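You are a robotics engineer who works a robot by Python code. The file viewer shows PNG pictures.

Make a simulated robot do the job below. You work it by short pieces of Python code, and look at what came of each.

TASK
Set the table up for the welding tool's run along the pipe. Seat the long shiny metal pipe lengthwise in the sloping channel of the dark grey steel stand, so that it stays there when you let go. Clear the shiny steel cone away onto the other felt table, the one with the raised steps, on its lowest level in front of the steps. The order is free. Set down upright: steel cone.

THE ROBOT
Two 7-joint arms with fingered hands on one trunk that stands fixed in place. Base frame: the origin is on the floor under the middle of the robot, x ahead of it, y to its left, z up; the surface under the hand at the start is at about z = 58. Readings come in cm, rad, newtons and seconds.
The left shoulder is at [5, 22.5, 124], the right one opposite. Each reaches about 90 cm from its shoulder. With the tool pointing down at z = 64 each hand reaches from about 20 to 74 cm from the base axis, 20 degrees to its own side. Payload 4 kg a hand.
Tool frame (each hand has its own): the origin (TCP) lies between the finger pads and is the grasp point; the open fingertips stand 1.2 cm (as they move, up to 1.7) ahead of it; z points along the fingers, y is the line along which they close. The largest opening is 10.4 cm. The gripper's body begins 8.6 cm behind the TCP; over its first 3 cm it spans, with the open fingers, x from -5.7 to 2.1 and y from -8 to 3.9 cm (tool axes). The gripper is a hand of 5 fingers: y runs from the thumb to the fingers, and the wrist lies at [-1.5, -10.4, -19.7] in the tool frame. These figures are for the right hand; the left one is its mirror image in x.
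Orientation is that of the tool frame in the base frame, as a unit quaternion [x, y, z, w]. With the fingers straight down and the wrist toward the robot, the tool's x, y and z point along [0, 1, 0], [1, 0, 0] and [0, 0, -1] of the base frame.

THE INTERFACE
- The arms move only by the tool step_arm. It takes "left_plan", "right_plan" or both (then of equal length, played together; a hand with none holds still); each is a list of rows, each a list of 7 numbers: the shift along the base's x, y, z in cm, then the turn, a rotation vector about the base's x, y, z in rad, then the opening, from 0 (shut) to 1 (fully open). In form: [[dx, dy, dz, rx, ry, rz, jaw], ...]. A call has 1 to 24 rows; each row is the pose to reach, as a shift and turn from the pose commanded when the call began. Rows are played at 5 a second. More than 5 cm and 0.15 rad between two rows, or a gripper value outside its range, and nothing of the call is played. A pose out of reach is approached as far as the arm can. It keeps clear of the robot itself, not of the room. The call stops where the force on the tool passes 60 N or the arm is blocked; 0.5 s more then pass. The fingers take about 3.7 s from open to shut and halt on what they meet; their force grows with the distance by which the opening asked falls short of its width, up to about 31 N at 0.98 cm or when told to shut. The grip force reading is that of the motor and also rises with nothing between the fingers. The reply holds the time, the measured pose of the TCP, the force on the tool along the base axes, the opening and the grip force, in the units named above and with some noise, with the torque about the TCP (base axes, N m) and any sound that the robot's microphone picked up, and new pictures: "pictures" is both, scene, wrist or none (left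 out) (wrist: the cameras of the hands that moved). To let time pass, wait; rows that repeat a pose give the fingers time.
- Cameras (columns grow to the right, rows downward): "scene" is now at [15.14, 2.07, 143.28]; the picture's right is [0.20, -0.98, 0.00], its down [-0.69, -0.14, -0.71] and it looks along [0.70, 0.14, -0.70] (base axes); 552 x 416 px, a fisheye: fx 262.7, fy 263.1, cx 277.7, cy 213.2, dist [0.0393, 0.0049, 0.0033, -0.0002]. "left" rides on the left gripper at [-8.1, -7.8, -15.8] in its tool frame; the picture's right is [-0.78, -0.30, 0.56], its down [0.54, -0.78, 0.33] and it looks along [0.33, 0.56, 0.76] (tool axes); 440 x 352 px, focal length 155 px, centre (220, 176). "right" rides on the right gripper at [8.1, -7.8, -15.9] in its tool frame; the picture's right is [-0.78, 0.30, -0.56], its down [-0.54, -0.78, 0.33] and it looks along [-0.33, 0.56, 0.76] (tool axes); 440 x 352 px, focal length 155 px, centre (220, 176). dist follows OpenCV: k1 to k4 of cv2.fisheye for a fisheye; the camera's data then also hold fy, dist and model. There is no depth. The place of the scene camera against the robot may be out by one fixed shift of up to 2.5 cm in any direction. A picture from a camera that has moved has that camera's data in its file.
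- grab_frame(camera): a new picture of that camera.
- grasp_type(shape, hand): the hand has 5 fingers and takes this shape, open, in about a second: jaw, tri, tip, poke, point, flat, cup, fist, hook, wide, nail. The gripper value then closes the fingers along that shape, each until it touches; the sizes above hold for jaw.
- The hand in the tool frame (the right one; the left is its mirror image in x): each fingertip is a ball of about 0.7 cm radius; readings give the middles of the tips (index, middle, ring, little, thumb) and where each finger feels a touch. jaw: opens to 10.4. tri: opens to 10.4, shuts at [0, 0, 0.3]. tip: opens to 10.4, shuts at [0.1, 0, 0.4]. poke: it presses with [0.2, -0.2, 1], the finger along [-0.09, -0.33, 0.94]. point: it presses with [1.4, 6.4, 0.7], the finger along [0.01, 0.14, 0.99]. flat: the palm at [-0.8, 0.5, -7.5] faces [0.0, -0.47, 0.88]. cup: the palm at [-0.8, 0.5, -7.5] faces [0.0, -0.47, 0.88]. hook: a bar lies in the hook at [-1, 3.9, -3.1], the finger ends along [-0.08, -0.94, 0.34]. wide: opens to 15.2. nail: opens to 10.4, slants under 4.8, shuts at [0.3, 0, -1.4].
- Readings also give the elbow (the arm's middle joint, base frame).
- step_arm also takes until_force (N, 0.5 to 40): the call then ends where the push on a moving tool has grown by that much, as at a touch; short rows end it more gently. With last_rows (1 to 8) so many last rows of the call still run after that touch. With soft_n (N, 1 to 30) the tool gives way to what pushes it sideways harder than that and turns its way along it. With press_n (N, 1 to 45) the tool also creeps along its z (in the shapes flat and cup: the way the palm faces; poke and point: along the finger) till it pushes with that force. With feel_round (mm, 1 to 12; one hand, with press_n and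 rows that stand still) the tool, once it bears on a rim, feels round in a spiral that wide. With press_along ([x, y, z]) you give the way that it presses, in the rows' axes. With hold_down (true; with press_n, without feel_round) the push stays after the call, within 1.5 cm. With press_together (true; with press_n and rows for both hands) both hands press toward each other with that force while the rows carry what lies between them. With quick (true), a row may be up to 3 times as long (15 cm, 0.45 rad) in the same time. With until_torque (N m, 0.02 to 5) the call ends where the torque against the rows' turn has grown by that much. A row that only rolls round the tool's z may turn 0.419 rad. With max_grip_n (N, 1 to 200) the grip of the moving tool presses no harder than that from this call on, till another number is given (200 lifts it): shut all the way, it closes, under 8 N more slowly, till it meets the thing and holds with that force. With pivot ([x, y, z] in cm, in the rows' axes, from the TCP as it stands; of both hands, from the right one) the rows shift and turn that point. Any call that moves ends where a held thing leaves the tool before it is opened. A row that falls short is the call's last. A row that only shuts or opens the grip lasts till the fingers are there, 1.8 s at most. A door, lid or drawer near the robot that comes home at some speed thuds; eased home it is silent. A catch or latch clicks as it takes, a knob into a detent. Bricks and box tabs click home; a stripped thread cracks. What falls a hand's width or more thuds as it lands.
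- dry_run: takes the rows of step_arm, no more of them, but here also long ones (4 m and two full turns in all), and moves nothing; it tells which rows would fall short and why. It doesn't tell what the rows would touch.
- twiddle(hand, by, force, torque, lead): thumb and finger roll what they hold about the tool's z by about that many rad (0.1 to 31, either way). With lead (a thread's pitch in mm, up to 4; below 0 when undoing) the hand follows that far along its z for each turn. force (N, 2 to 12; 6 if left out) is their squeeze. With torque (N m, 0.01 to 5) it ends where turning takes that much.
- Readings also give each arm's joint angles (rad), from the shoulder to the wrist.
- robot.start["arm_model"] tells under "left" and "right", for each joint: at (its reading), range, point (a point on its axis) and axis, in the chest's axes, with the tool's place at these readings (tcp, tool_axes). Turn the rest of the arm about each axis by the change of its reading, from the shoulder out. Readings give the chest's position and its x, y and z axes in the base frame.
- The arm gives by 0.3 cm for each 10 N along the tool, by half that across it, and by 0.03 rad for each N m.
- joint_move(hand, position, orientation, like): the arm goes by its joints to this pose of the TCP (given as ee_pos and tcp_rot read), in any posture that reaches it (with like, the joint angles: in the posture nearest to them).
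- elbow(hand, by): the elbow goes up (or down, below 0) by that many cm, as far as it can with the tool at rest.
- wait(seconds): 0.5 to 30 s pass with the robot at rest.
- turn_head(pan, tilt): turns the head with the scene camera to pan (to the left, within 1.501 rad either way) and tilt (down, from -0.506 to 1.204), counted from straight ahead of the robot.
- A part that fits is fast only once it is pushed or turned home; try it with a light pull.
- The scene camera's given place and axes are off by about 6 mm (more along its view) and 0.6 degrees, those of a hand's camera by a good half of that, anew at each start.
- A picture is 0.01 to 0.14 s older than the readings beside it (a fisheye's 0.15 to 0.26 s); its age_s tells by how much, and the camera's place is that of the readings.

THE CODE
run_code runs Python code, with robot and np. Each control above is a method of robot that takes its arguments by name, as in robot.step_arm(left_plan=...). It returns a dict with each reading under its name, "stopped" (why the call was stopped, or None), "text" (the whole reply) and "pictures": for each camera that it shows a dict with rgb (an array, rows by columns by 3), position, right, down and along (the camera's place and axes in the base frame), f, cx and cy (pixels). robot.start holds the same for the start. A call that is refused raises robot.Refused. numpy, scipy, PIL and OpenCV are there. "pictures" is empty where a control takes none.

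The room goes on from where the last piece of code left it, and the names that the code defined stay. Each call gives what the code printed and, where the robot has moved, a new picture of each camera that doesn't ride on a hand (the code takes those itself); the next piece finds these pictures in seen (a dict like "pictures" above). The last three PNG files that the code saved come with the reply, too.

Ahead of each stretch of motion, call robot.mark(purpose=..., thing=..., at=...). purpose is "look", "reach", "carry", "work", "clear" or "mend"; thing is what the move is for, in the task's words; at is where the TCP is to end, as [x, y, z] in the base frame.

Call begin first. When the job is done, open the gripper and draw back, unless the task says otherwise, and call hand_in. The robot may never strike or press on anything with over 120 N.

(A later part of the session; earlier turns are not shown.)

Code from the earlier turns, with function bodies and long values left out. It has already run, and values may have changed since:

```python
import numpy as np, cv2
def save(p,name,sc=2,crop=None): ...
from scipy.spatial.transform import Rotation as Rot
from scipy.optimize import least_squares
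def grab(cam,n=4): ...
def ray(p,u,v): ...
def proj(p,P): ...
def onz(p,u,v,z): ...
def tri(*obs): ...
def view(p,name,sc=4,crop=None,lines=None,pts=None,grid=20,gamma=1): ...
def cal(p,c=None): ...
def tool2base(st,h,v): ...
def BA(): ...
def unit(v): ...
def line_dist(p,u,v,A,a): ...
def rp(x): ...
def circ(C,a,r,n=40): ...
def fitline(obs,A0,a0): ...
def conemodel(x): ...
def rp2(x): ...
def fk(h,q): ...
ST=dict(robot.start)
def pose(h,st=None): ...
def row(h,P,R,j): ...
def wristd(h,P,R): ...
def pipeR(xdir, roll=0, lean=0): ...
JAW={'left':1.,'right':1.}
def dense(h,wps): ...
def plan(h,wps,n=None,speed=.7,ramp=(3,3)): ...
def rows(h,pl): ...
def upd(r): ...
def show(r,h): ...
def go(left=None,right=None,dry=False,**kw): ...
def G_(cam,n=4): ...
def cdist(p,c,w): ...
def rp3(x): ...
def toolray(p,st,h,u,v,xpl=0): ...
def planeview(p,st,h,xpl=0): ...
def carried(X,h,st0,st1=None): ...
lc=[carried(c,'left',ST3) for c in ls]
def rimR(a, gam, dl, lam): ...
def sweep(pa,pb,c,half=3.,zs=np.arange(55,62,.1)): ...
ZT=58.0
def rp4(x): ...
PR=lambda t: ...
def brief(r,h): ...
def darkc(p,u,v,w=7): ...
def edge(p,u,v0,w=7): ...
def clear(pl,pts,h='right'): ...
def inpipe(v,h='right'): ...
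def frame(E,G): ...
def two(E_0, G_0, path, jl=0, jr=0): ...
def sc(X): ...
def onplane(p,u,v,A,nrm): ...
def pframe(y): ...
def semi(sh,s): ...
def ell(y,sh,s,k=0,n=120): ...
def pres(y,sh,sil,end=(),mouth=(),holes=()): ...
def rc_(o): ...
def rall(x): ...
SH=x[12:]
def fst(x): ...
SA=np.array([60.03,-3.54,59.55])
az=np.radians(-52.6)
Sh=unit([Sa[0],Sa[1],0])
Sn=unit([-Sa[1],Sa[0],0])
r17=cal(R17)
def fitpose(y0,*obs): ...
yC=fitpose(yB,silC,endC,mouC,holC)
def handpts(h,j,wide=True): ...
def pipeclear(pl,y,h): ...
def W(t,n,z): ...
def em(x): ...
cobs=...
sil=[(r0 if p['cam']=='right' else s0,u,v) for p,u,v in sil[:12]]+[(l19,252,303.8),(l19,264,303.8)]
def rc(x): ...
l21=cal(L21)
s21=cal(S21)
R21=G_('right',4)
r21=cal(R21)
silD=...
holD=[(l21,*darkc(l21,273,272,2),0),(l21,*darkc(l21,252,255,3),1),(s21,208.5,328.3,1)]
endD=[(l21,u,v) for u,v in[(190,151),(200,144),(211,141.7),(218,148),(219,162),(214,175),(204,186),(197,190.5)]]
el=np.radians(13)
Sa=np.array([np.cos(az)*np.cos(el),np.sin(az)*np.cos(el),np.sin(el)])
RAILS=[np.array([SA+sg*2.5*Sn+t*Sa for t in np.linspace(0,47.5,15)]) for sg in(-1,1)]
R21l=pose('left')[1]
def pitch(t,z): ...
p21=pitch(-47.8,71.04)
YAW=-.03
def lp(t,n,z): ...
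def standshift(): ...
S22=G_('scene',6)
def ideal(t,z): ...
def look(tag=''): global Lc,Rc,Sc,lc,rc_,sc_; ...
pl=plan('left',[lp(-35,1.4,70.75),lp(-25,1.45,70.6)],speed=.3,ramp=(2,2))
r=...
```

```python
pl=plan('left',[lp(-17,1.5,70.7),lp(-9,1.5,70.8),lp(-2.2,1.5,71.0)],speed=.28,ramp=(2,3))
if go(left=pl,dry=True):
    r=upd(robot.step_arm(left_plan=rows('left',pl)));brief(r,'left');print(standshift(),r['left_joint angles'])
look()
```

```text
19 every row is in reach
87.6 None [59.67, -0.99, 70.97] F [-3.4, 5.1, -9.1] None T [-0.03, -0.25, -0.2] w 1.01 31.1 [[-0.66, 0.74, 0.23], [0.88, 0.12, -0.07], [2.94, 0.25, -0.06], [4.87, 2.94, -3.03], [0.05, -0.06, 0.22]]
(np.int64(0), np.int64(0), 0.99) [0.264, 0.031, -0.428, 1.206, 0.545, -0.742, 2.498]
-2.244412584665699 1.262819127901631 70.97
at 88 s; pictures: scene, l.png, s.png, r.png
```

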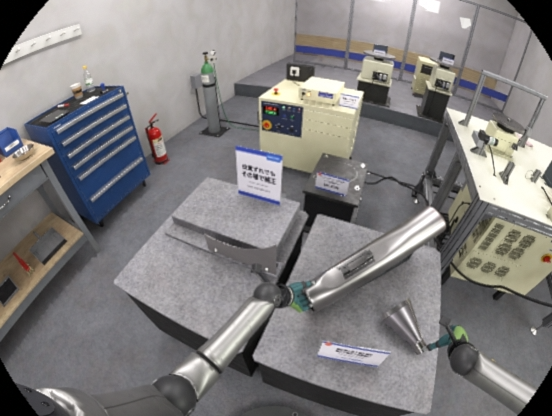

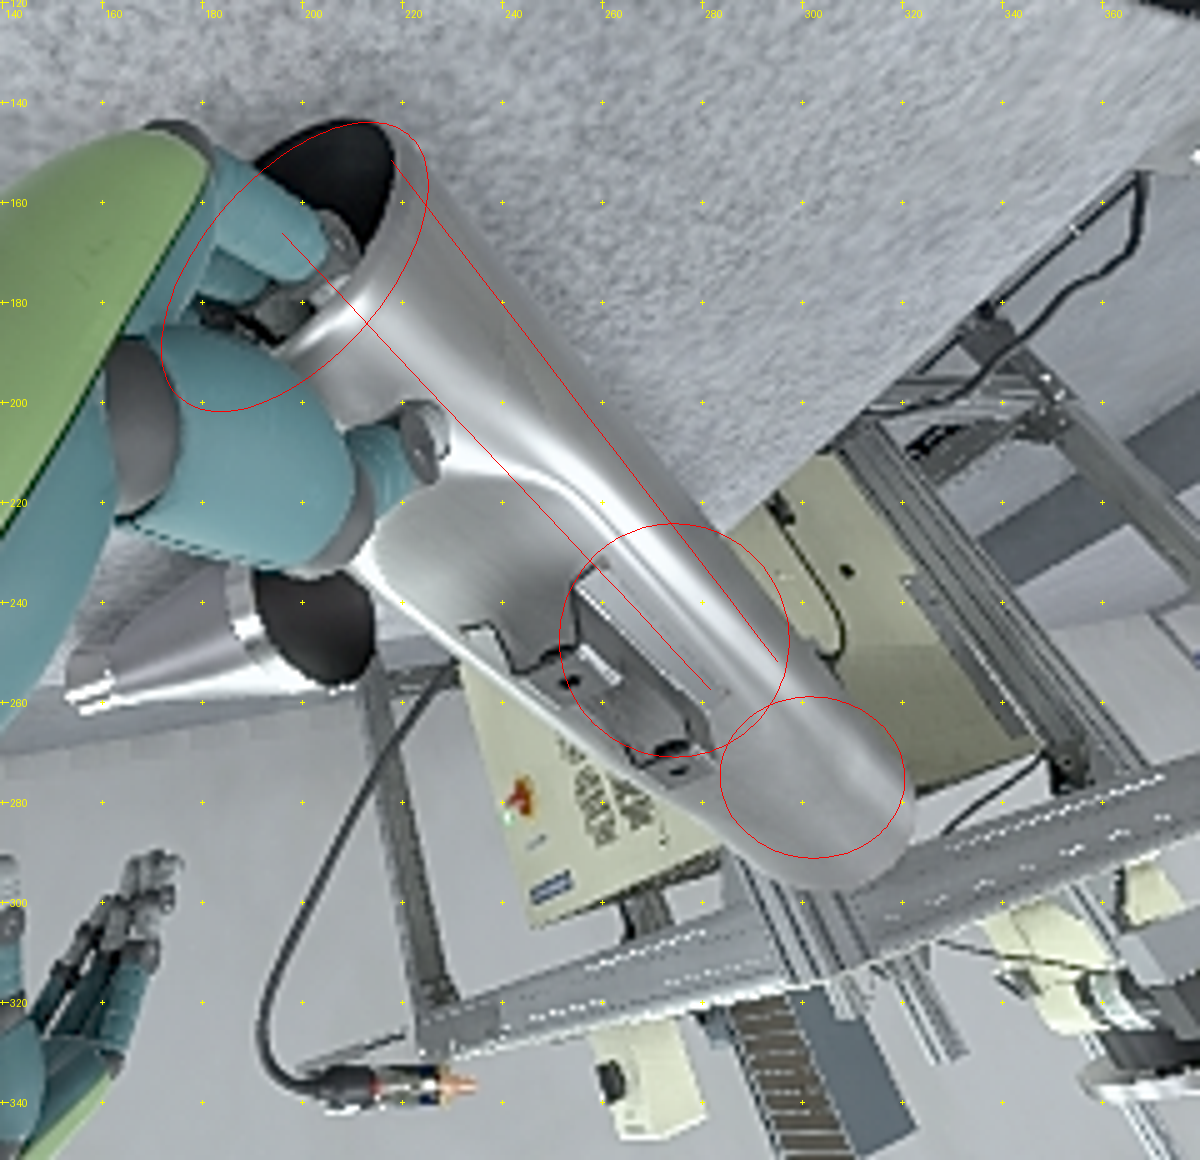

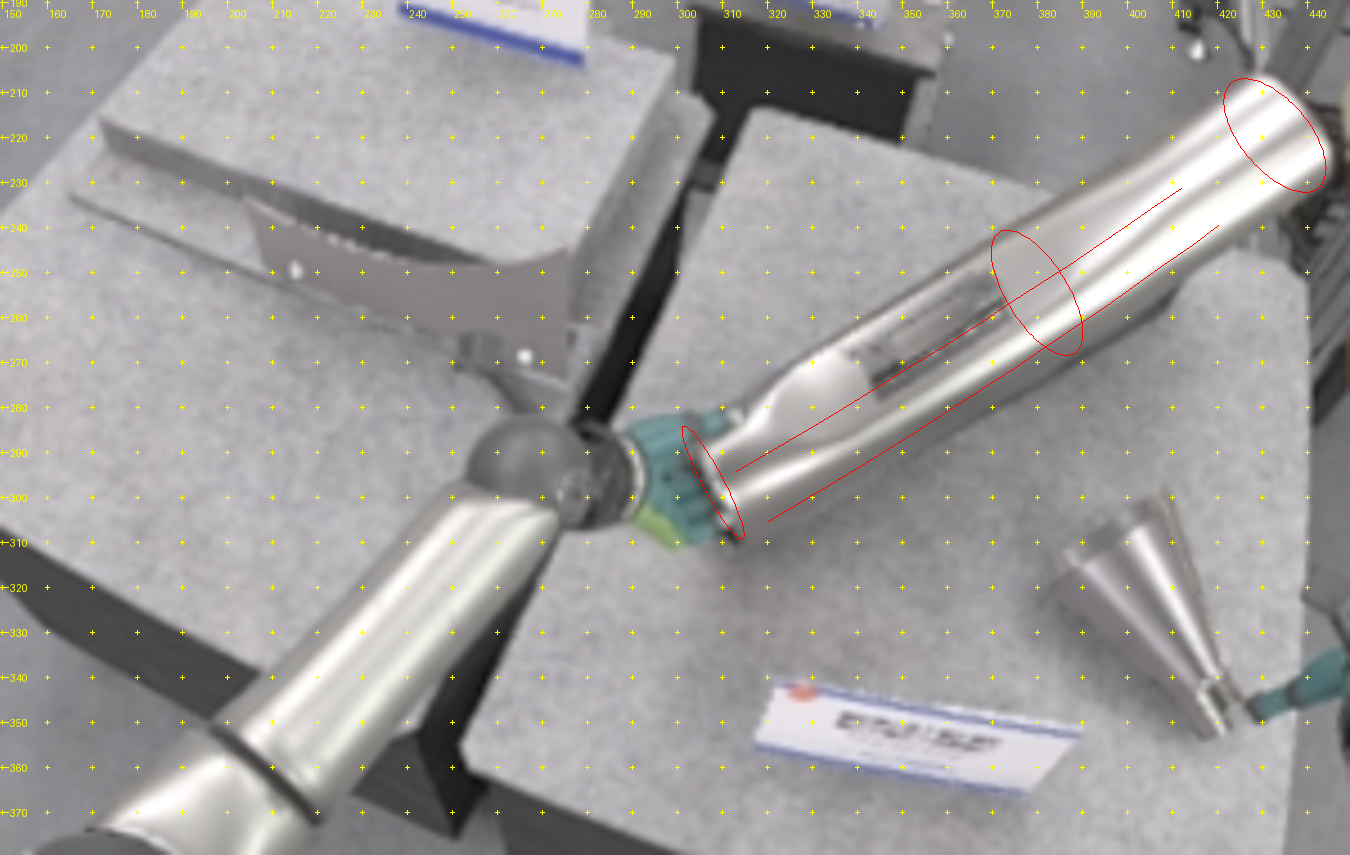

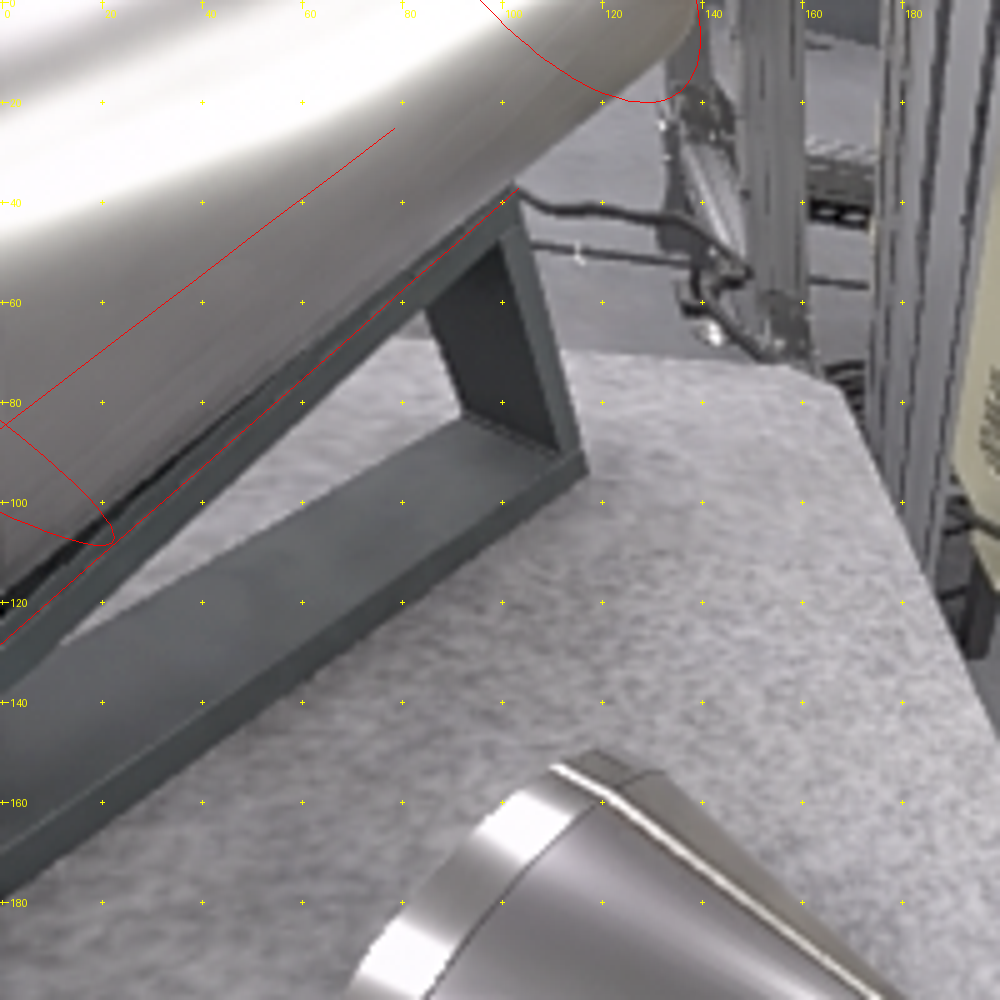

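```python
rw=[]
for i in range(1,10):
    k=min(1,i/3);dz=-.3*i
    rw.append([*map(float,.3*k*Sn+[0,0,dz]+.7*k*Sh),*map(float,Sn*(dz/40)),0])
r=upd(robot.step_arm(left_plan=rw,until_force=6));brief(r,'left');print(standshift())
look()
```

```text
89.3 stopped in row 6 (left hand): the force on the tool changed by as much as was asked; the commanded pose now lies on the row's line, as far along as the tool got [60.42, -1.27, 69.92] F [-2.9, 2.8, -7.1] None T [0.02, -0.21, -0.21] w 1.03 30.8 [[-0.64, 0.81, 0.21], [0.91, 0.17, -0.09], [2.89, 0.32, -0.12], [4.82, 3.09, -2.98], [-0.04, -0.11, 0.23]]
(np.int64(0), np.int64(0), 0.99)
-1.566444611123317 1.6885648581806743 69.92
at 89 s; pictures: scene, l.png, s.png, r.png
```

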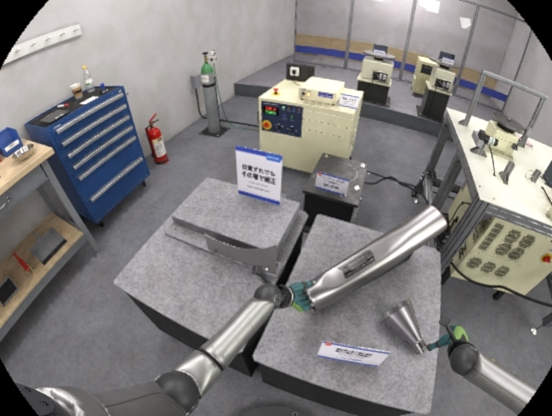

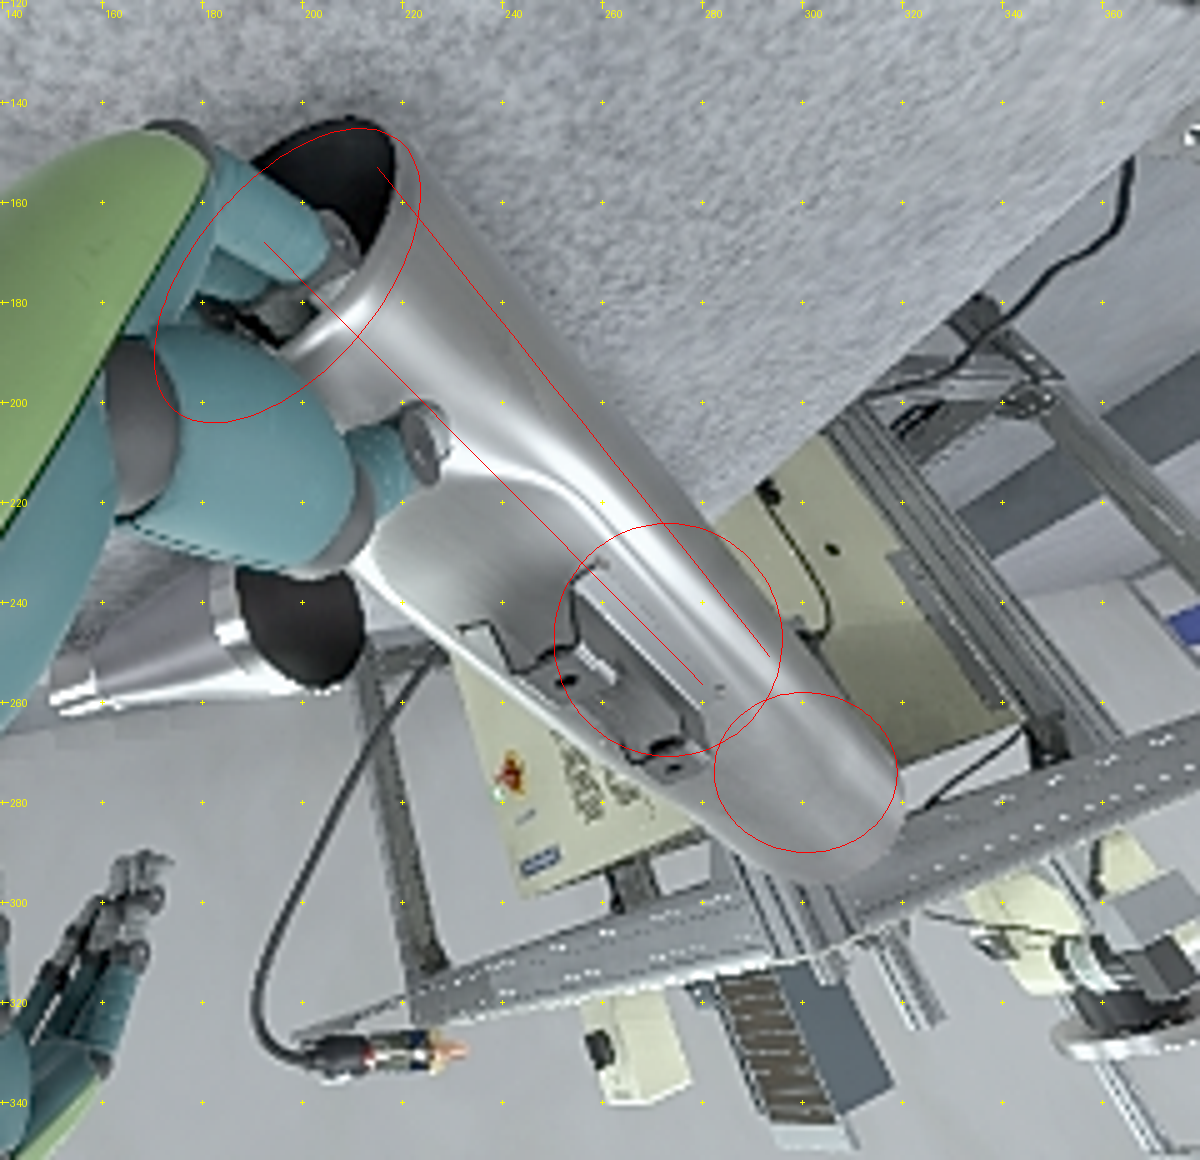

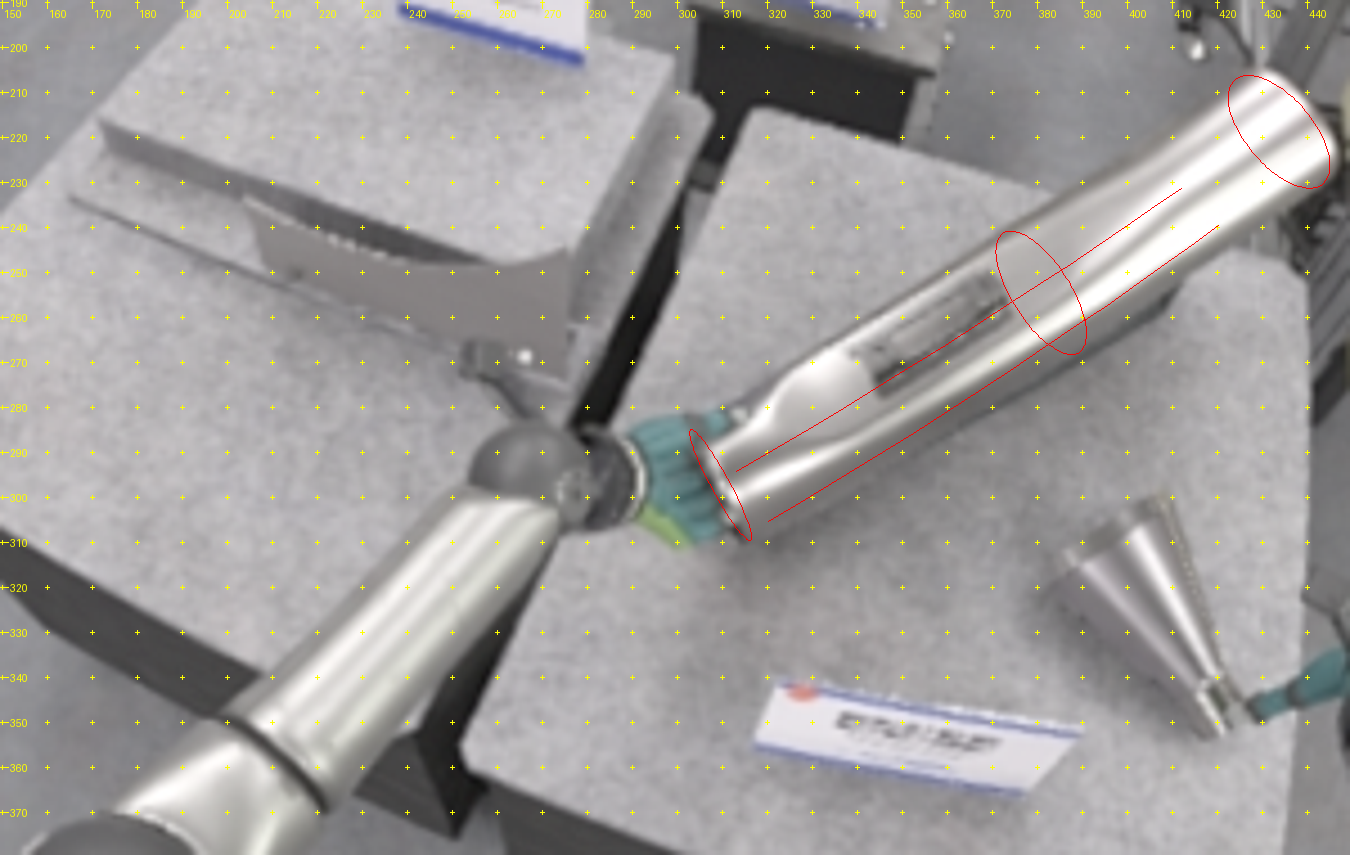

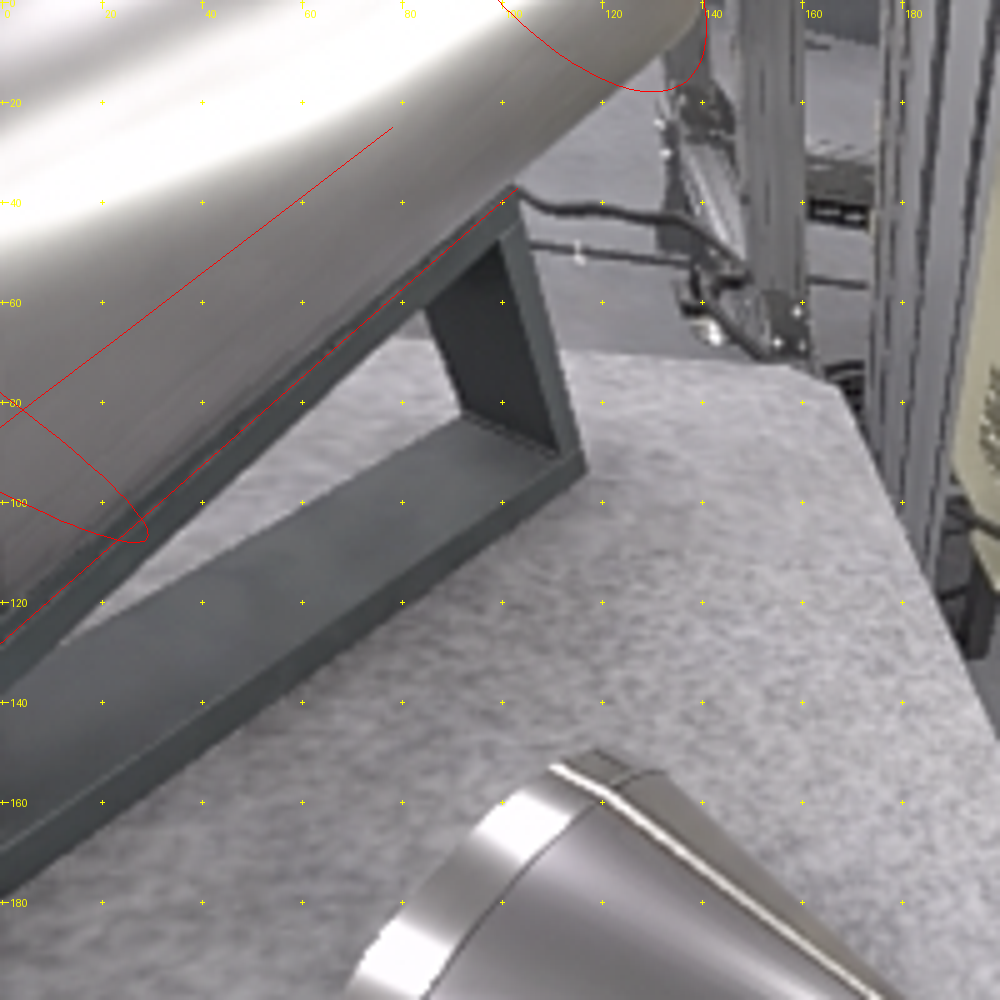

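```python
d=np.array([0,0,-.35])-.1*Sh
r=upd(robot.step_arm(left_plan=[[*(d/2),0,0,0,0],[*d,0,0,0,0]]));brief(r,'left')
if r['left_wrist_force'][2]<-3:
    r=upd(robot.step_arm(left_plan=[[0,0,-.25,0,0,0,0]]));brief(r,'left')
Sb=G_('scene',6)
if r['left_wrist_force'][2]>=-3:
    robot.mark(purpose='clear',thing='long shiny metal pipe',at=[42,52,90])
    r=upd(robot.step_arm(left_plan=[[0,0,0,0,0,0,j] for j in(.12,.2,.3)]));brief(r,'left');JAW['left']=.3;print(r['left_fingertips'])
look()
def pshift(A_,B_):
    a_=A_['rgb'][245:285,335:385].mean(2).astype(np.float32);b_=B_['rgb'][245:285,335:385].mean(2).astype(np.float32)
    M=np.eye(2,3,dtype=np.float32);return cv2.findTransformECC(a_,b_,M,cv2.MOTION_TRANSLATION)[1][:,2]
print(pshift(Sb,Sc))
```

```text
90.1 None [60.41, -1.21, 69.8] F [-4.7, 5.7, -2.0] None T [0.01, -0.1, -0.23] w 1.03 31.3 [[-0.7, 0.74, 0.17], [0.87, 0.2, -0.17], [2.94, 0.3, -0.1], [4.85, 2.96, -2.97], [-0.08, -0.2, 0.19]]
93.5 None [60.4, -1.27, 69.93] F [0.1, 0.6, 0.0] [-0.14, 0.57, -1.8] T [0.04, -0.02, -0.01] w 4.59 0.0 [None, None, None, [4.86, 3.22, -3.01], None]
[[-0.55, 3.0, 0.43], [1.11, 2.95, 0.38], [2.62, 3.02, 0.03], [4.22, 4.22, -1.16], [0.0, -3.11, 0.33]]
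-1.5785921279177846 1.6726765657699634 69.93
[-0.21  0.01]
at 93 s; pictures: scene, l.png, s.png, r.png
```

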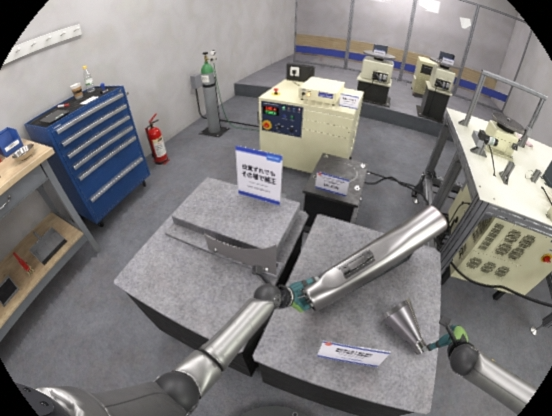

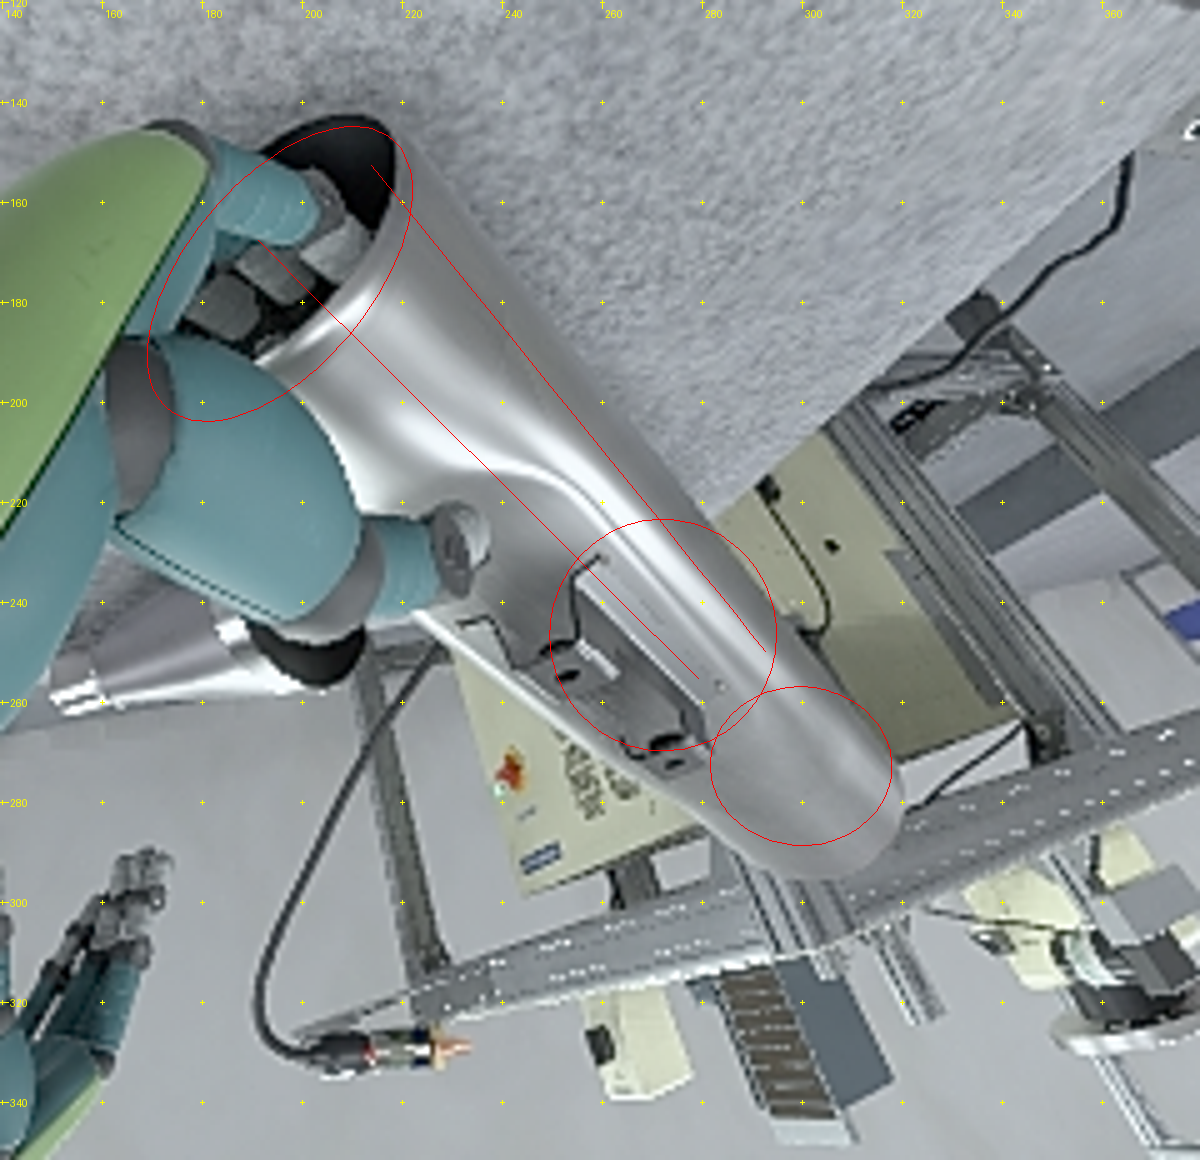

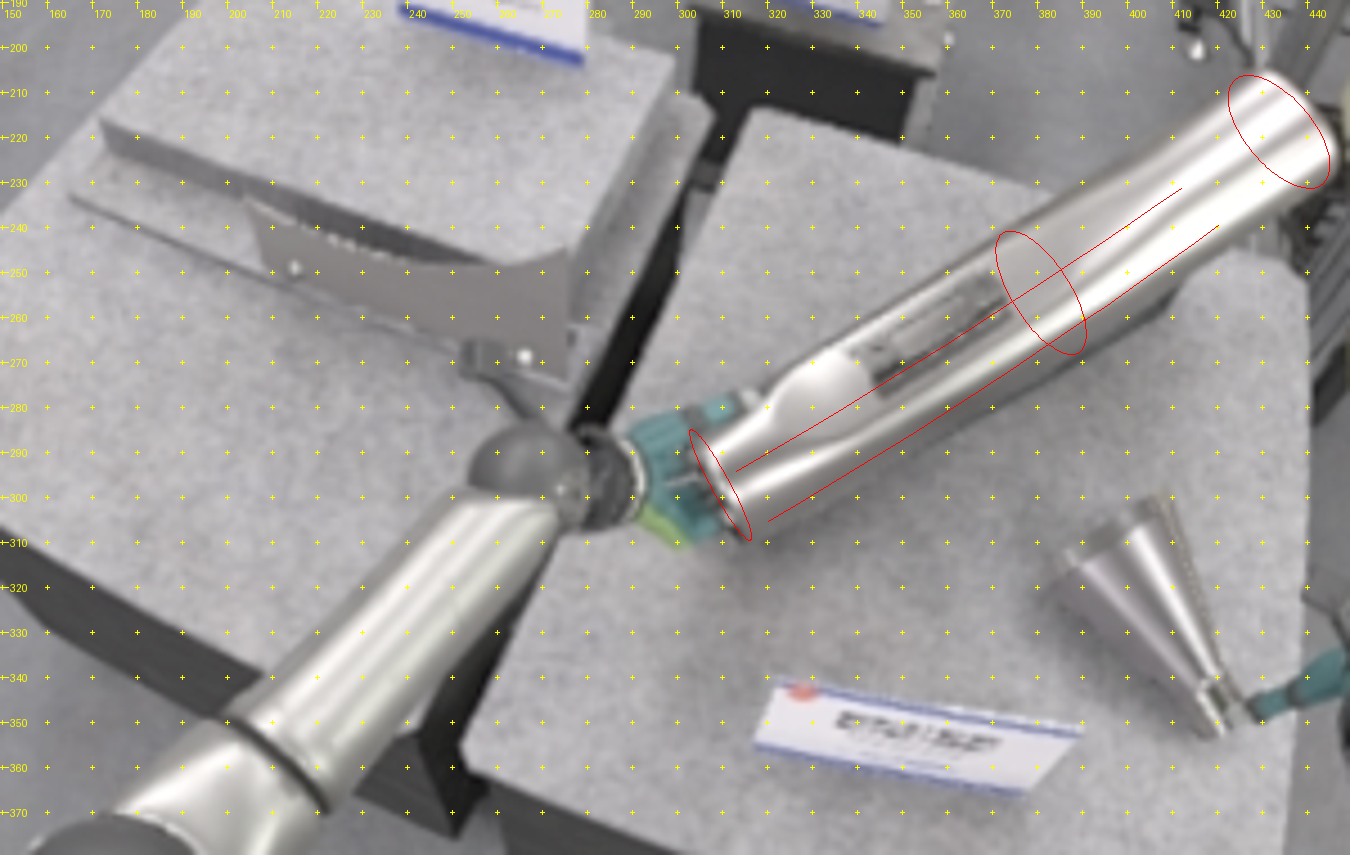

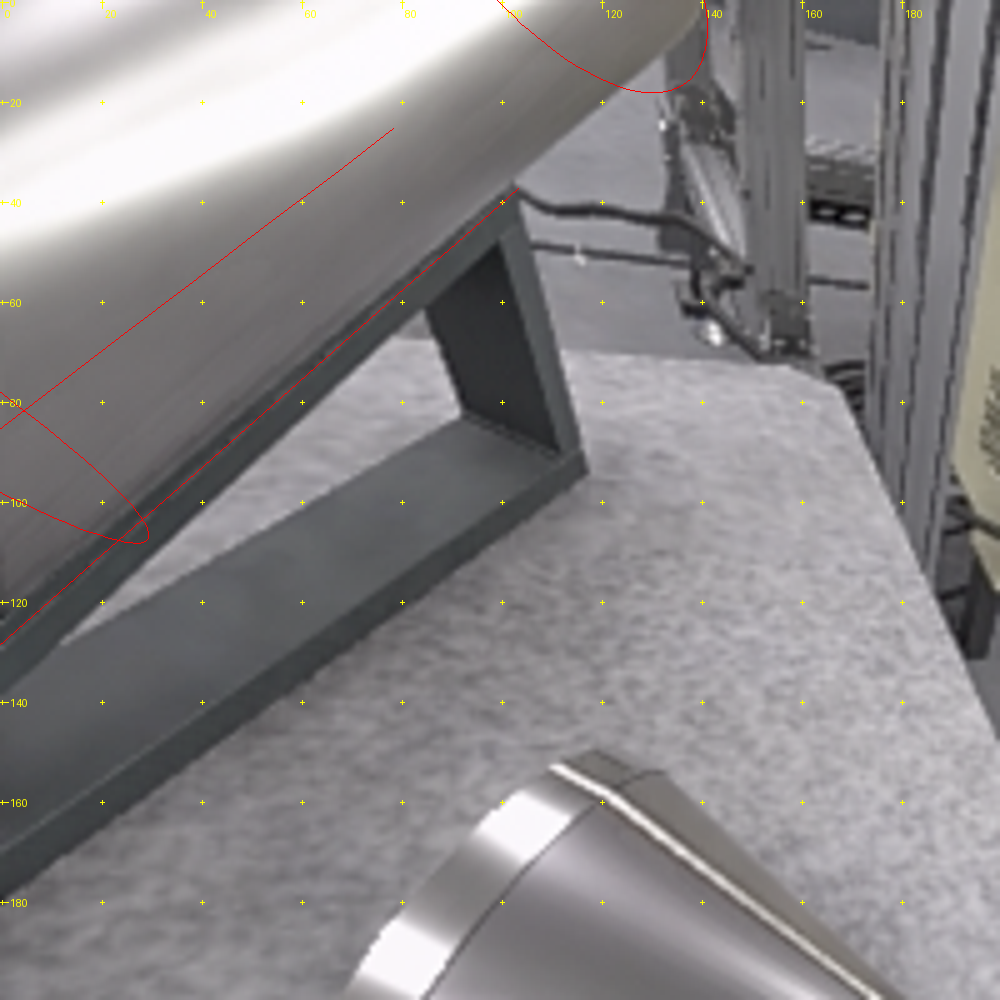

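```python
P,R=pose('left')
pl=plan('left',[(P-1*Sh+.35*Sn-[0,0,.2],R,.32),(P-4*Sh+.4*Sn-[0,0,.6],R,.36),(P-13*Sh+.4*Sn+[0,0,1.5],R,.45)],speed=.35,ramp=(6,1))
if go(left=pl,dry=True): r=go(left=pl)
L25=G_('left',6);l25=cal(L25);S25=G_('scene',6);s25=cal(S25);print(pshift(Sb,S25))
view(l25,'l.png',6,(170,140,350,330),gamma=.65,grid=20,lines=[q[:2] for q in RAILS])
view(s25,'s.png',7,(270,190,460,330),gamma=.7,grid=10)
```

```text
12 every row is in reach
t 96.4 stopped None
left_ee_pos: [52.7, 9.2, 70.86]
left_tcp_rot: [-0.262, 0.697, -0.616, 0.255]
left_wrist_force: [-0.7, -0.7, -0.2]
left_ft_torque: [0.0, 0.02, 0.01]
left_grip_width: 6.75
left_finger_force: 0.2
left_shape: wide
left_fingertips: [[-0.56, 4.1, 0.43], [1.12, 4.12, 0.34], [2.65, 4.13, -0.05], [4.37, 4.4, -1.3], [-0.02, -4.21, 0.35]]
left_joint angles: [0.051, 0.314, -0.417, 1.487, 0.792, -0.7, 2.419]
left_elbow: [8.62, 32.51, 90.71]
left joints allow a turn about the tool's z of: [2.618, -1.92]
[-0.22  0.04]
at 96 s; pictures: scene, l.png, s.png
```

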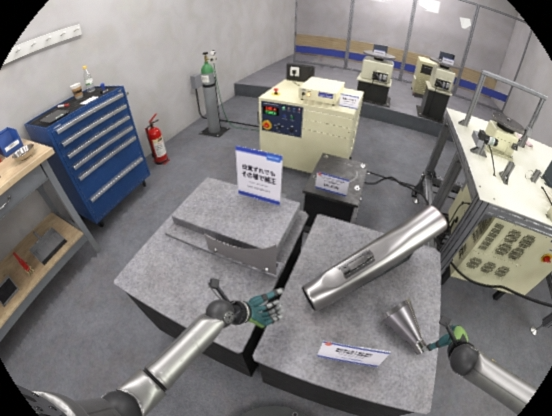

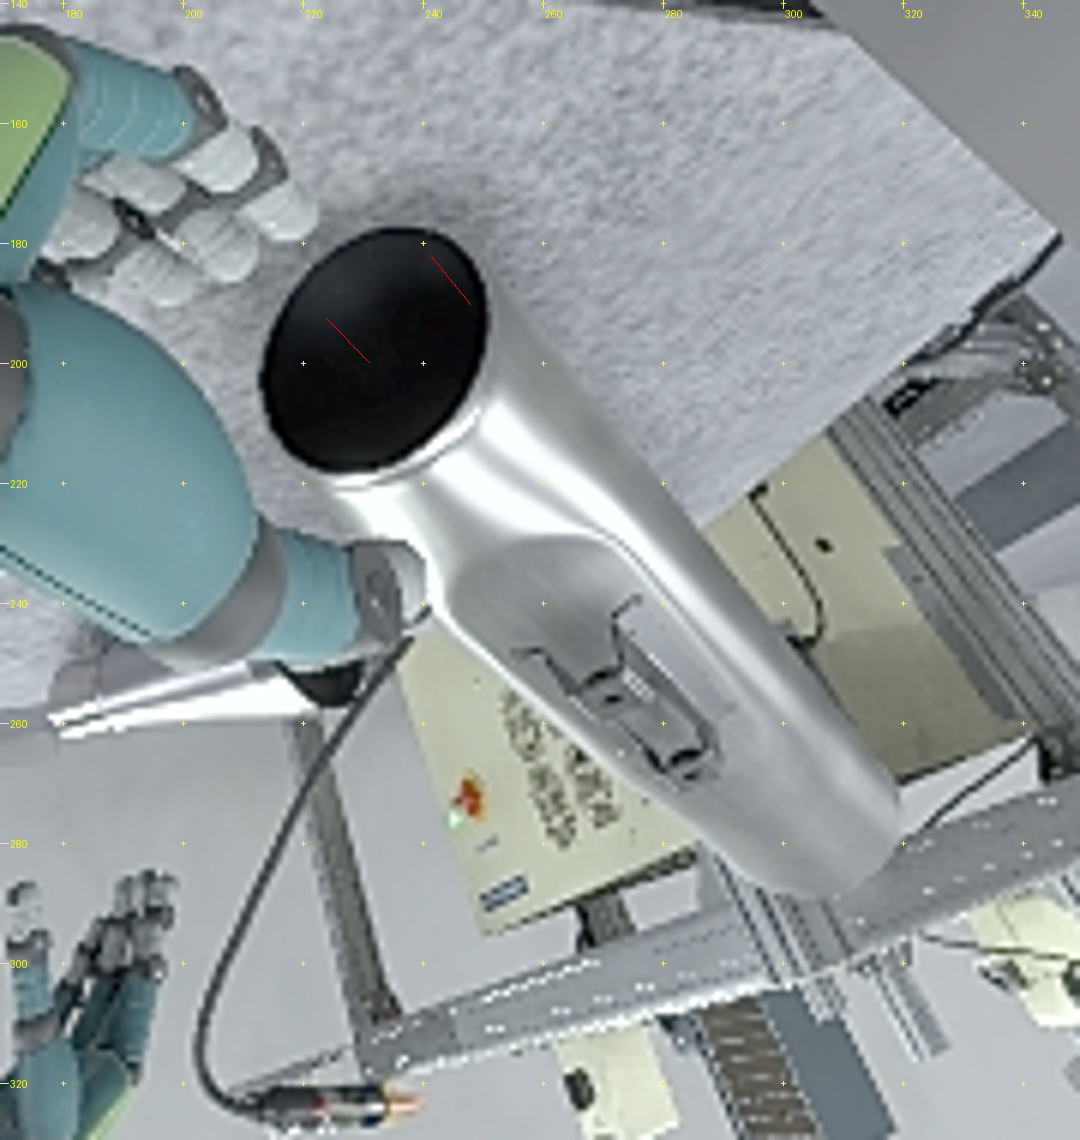

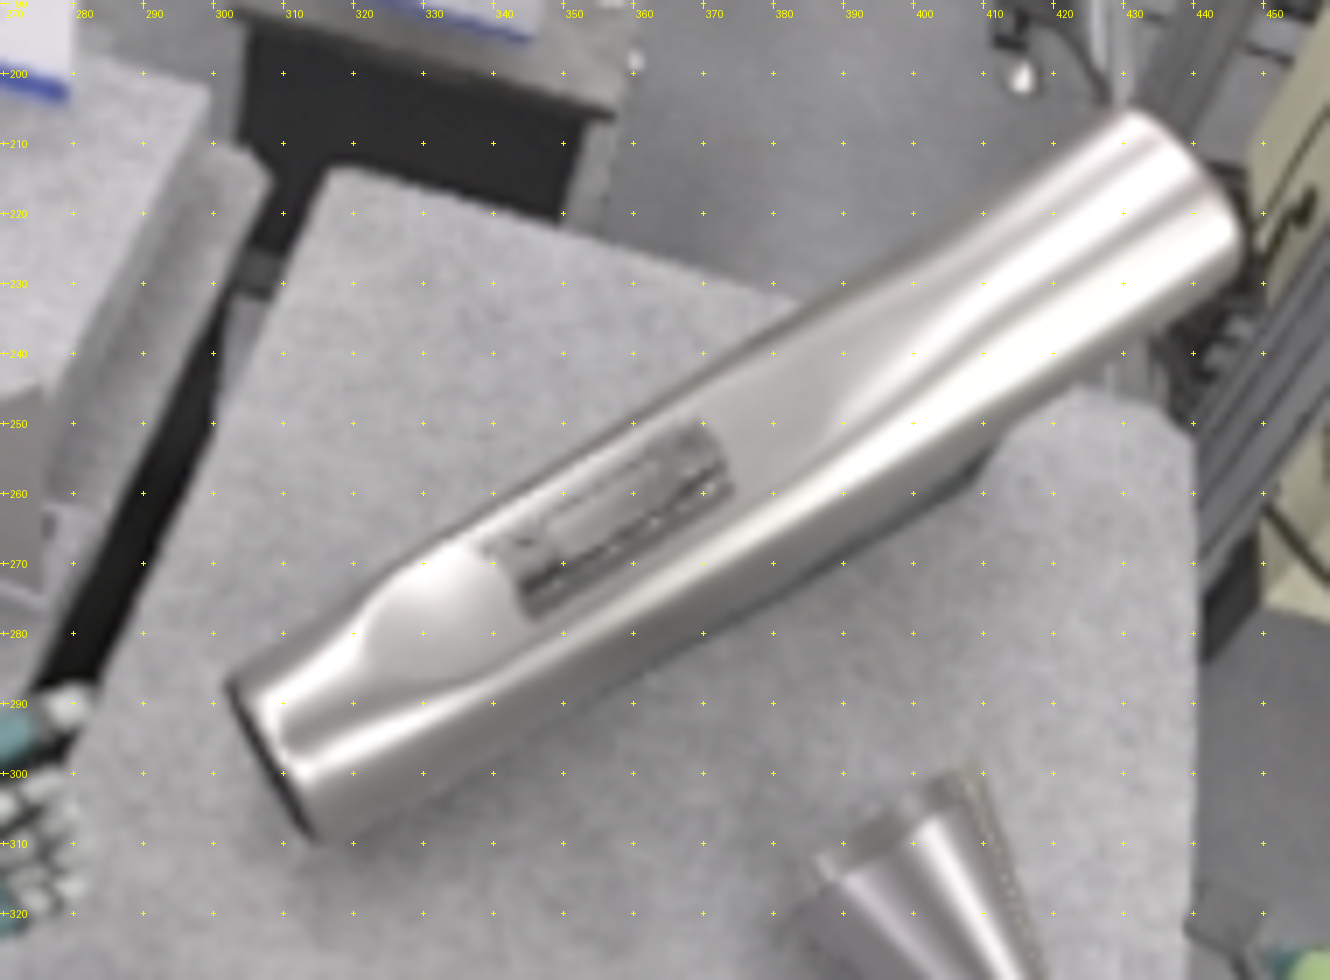

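```python
R26=G_('right',8);r26=cal(R26)
def cm(x):
    C=x[:3];ax=np.array([np.cos(x[4])*np.cos(x[3]),np.cos(x[4])*np.sin(x[3]),np.sin(x[4])]);n_=unit([-ax[1],ax[0],0]);u_=np.cross(ax,n_)
    n_,u_=n_*np.cos(x[11])+u_*np.sin(x[11]),u_*np.cos(x[11])-n_*np.sin(x[11])
    t=np.linspace(0,2*np.pi,160);return C,ax,[C+h*ax+np.outer(np.cos(t),n_)*A_+np.outer(np.sin(t),u_)*B_ for h,A_,B_ in((0,x[5],x[10]),(x[7],x[5],x[10]),(x[8],x[6],x[6]),(x[9],x[6],x[6]))]
cobs2=cobs+[(0,r26,[(62.3,218),(63.7,206.3),(71.3,188.7),(83,173),(95.3,162),(109.7,152.7),(119,149.7)]),(1,r26,[(76.3,223.7),(77,213),(84.7,198),(103,169.7),(114.7,160.7),(131.3,153.7)]),(2,r26,[(190.3,208),(184.7,218),(179,231.3)]),(3,r26,[(208.7,215.7),(205.7,229.7),(199,239.7)])]
def rc2(x):
    C,ax,cs=cm(x);r=[]
    for i,p,uv in cobs2:
        for w in uv: r.append(cdist(p,cs[i],w)*(.4 if p is r17 else 1))
    for p,u,v in sil[6:8]+[(r26,200,212),(r26,189,236.3)]:
        r.append((abs(line_dist(p,u,v,C,ax)[0])-x[6])*3)
    r.append((min(c[:,2].min() for c in cs[:2])-ZT)*3);r.append((cs[3][:,2].min()-ZT)*3)
    return np.array(r)
s=least_squares(rc2,[59,-30.8,62.6,-2.49,-.14,5.9,2.1,1.6,14.5,18.2,4.6,0],loss='soft_l1');print(s.x,np.degrees(s.x[[3,4,11]]),s.fun)
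CX=s.x;CC,Cax,cs=cm(CX);NK=CC+(CX[9]-2.1)*Cax;print(NK);Ch=-unit([Cax[0],Cax[1],0])
view(r26,'r.png',7,(50,135,230,275),gamma=.8,grid=10,lines=cs,pts=[NK])
for tx,ty in((46,28),(48,29),(50,28),(50,31)):
  for yaz in(40,60,80):
    Rf=pipeR([np.cos(np.radians(yaz+90)),np.sin(np.radians(yaz+90)),0],0,15);Pf=np.array([tx,ty,73.5])
    Rm=pipeR([np.cos(np.radians(80)),np.sin(np.radians(80)),0],0,15)
    print(tx,ty,yaz,wristd('right',Pf,Rf).round(1),robot.dry_run(right_plan=[row('right',[54,-34,78],pipeR(Ch,0,15),1),row('right',[50,-15,91],Rm,1),row('right',Pf+[0,0,8],Rf,1),row('right',Pf,Rf,1)],left_plan=[[-14,45,14,0,0,0,.5]]*4)['text'].split('\n')[0][:150])
```

```text
[ 59.39 -30.94  63.    -2.49  -0.14   6.35   2.26   1.63  14.76  18.53   4.64   0.  ] [-142.69   -7.74    0.18] [ 0.69  0.2   0.55  0.65  0.58  0.02  0.51  0.5   0.31  0.08  0.01  0.84  0.41  0.13  0.25  0.19  0.09  0.28  0.33  0.14  0.1   0.25  0.24  0.71  0.3   0.21
  0.2   0.01  0.28  0.14  0.33  0.24  0.45  0.74  0.76  0.45  0.28  0.11  0.05  0.59  0.32  0.29  0.46  0.17  0.09  0.35  0.78  0.34  0.74  0.51  1.01  1.36
  0.34  0.79  0.88  0.6   0.57  0.8   1.98  0.49  0.61  0.63  1.08  0.58  0.29  0.54  0.42  0.23 -0.36 -0.17  0.11  0.55  0.79]
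[ 46.44 -40.81  60.78]
46 28 40 63.9 right hand would fall short: row 3, 4 (row 3: the arm would meet the robot's body; short by 1.8 cm and 0.035 rad; no clear posture reaches the last po
46 28 60 62.5 right hand would fall short: row 4 (row 4: the arm would meet the robot's body; short by 1.8 cm and 0.0 rad; no clear posture reaches the last pose fr
46 28 80 62.5 every row is in reach
48 29 40 65.6 right hand would fall short: row 3, 4 (row 3: the arm would meet the robot's body; short by 3.1 cm and 0.052 rad; no clear posture reaches the last po
48 29 60 64.3 right hand would fall short: row 4 (row 4: the arm would meet the robot's body; short by 5.8 cm and 0.0 rad; no clear posture reaches the last pose fr
48 29 80 64.3 right hand would fall short: row 4 (row 4: the arm would meet the robot's body; short by 1.4 cm and 0.0 rad; no clear posture reaches the last pose fr
50 28 40 65.9 right hand would fall short: row 3, 4 (row 3: the arm would meet the robot's body; short by 2.1 cm and 0.035 rad; no clear posture reaches the last po
50 28 60 64.7 right hand would fall short: row 4 (row 4: the arm would meet the robot's body; short by 4.0 cm and 0.0 rad; no clear posture reaches the last pose fr
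50 28 80 64.9 right hand would fall short: row 4 (row 4: the arm would meet the robot's body; short by 1.0 cm and 0.0 rad; no clear posture reaches the last pose fr
50 31 40 68.0 right hand would fall short: row 3, 4 (row 3: the arm would meet the robot's body; short by 5.5 cm and 0.105 rad; no clear posture reaches the last po
50 31 60 66.7 right hand would fall short: row 3, 4 (row 3: the arm would meet the robot's body; short by 2.1 cm and 0.052 rad; no clear posture reaches the last po
50 31 80 66.8 right hand would fall short: row 4 (row 4: the arm would meet the robot's body; short by 8.3 cm and 0.0 rad; no clear posture reaches the last pose fr
at 96 s; pictures: scene, r.png
```

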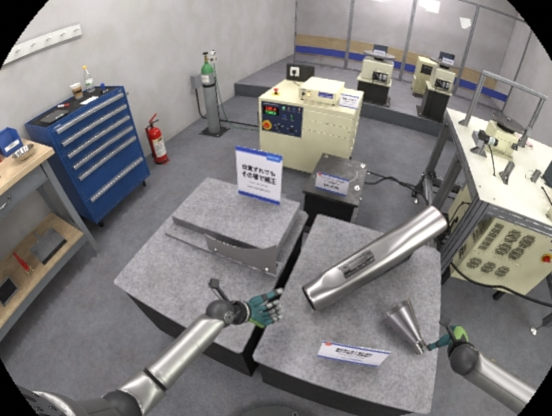

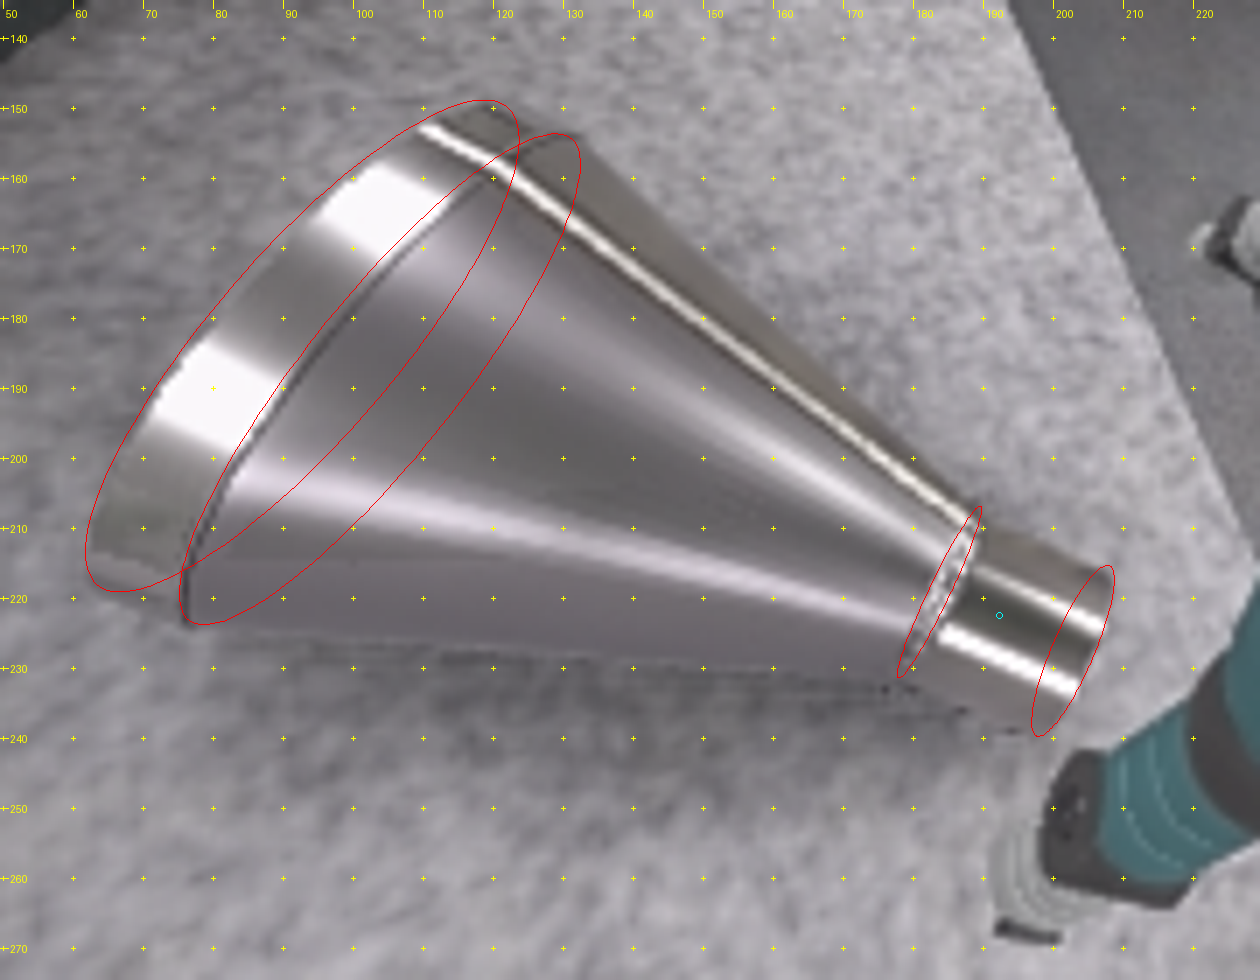

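```python
def yR(yaz,roll,lean): return pipeR([np.cos(np.radians(yaz+90)),np.sin(np.radians(yaz+90)),0],roll,lean)
for tx,ty in((47.5,26),(49,27.5)):
  for yaz in(60,80,100,120):
    o=[]
    for lean in(-15,0,15,30,45):
        Rf=yR(yaz,0,lean);Pf=np.array([tx,ty,73.7])
        t=robot.dry_run(right_plan=[row('right',[54,-34,78],pipeR(Ch,0,lean),1),row('right',[50,-20,91],yR(0,0,lean),1),row('right',[48,5,91],yR(yaz*.7,0,lean),1),row('right',Pf+[0,0,8],Rf,1),row('right',Pf,Rf,1)],left_plan=[[-14,45,14,0,0,0,.5]]*5)['text'].split('\n')[0]
        o.append('ok' if t.startswith('every') else t[29:85])
    print(tx,ty,yaz,o)
```

```text
47.5 26 60 ['ok', 'ok', 'ok', "row 5 (row 5: the arm would meet the robot's body; short", "row 4, 5 (row 4: the arm would meet the robot's body; sh"]
47.5 26 80 ["row 5 (row 5: the arm would meet the robot's body; short", 'ok', 'ok', 'ok', 'ok']
47.5 26 100 ["row 4, 5 (row 4: the arm would meet the robot's body; sh", "row 5 (row 5: the arm would meet the robot's body; short", 'ok', 'ok', 'ok']
47.5 26 120 ['row 4, 5 (row 4: the arm is stretched; short by 5.6 cm a', 'row 4, 5 (row 4: the arm is stretched; short by 1.2 cm a', 'ok', 'ok', 'ok']
49 27.5 60 ['ok', 'ok', "row 5 (row 5: the arm would meet the robot's body; short", "row 4, 5 (row 4: the arm would meet the robot's body; sh", "row 4, 5 (row 4: the arm would meet the robot's body; sh"]
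49 27.5 80 ["row 4, 5 (row 4: the arm would meet the robot's body; sh", "row 5 (row 5: the arm would meet the robot's body; short", 'ok', 'ok', "row 5 (row 5: the arm would meet the robot's body; short"]
49 27.5 100 ['row 4, 5 (row 4: the arm is stretched; short by 3.7 cm a', "row 5 (row 5: the arm would meet the robot's body; short", 'ok', 'ok', 'ok']
49 27.5 120 ['row 4, 5 (row 4: the arm is stretched; short by 7.3 cm a', "row 4, 5 (row 4: the arm would meet the robot's body; sh", "row 5 (row 5: the arm would meet the robot's body; short", 'ok', 'ok']
at 96 s; pictures: scene
```

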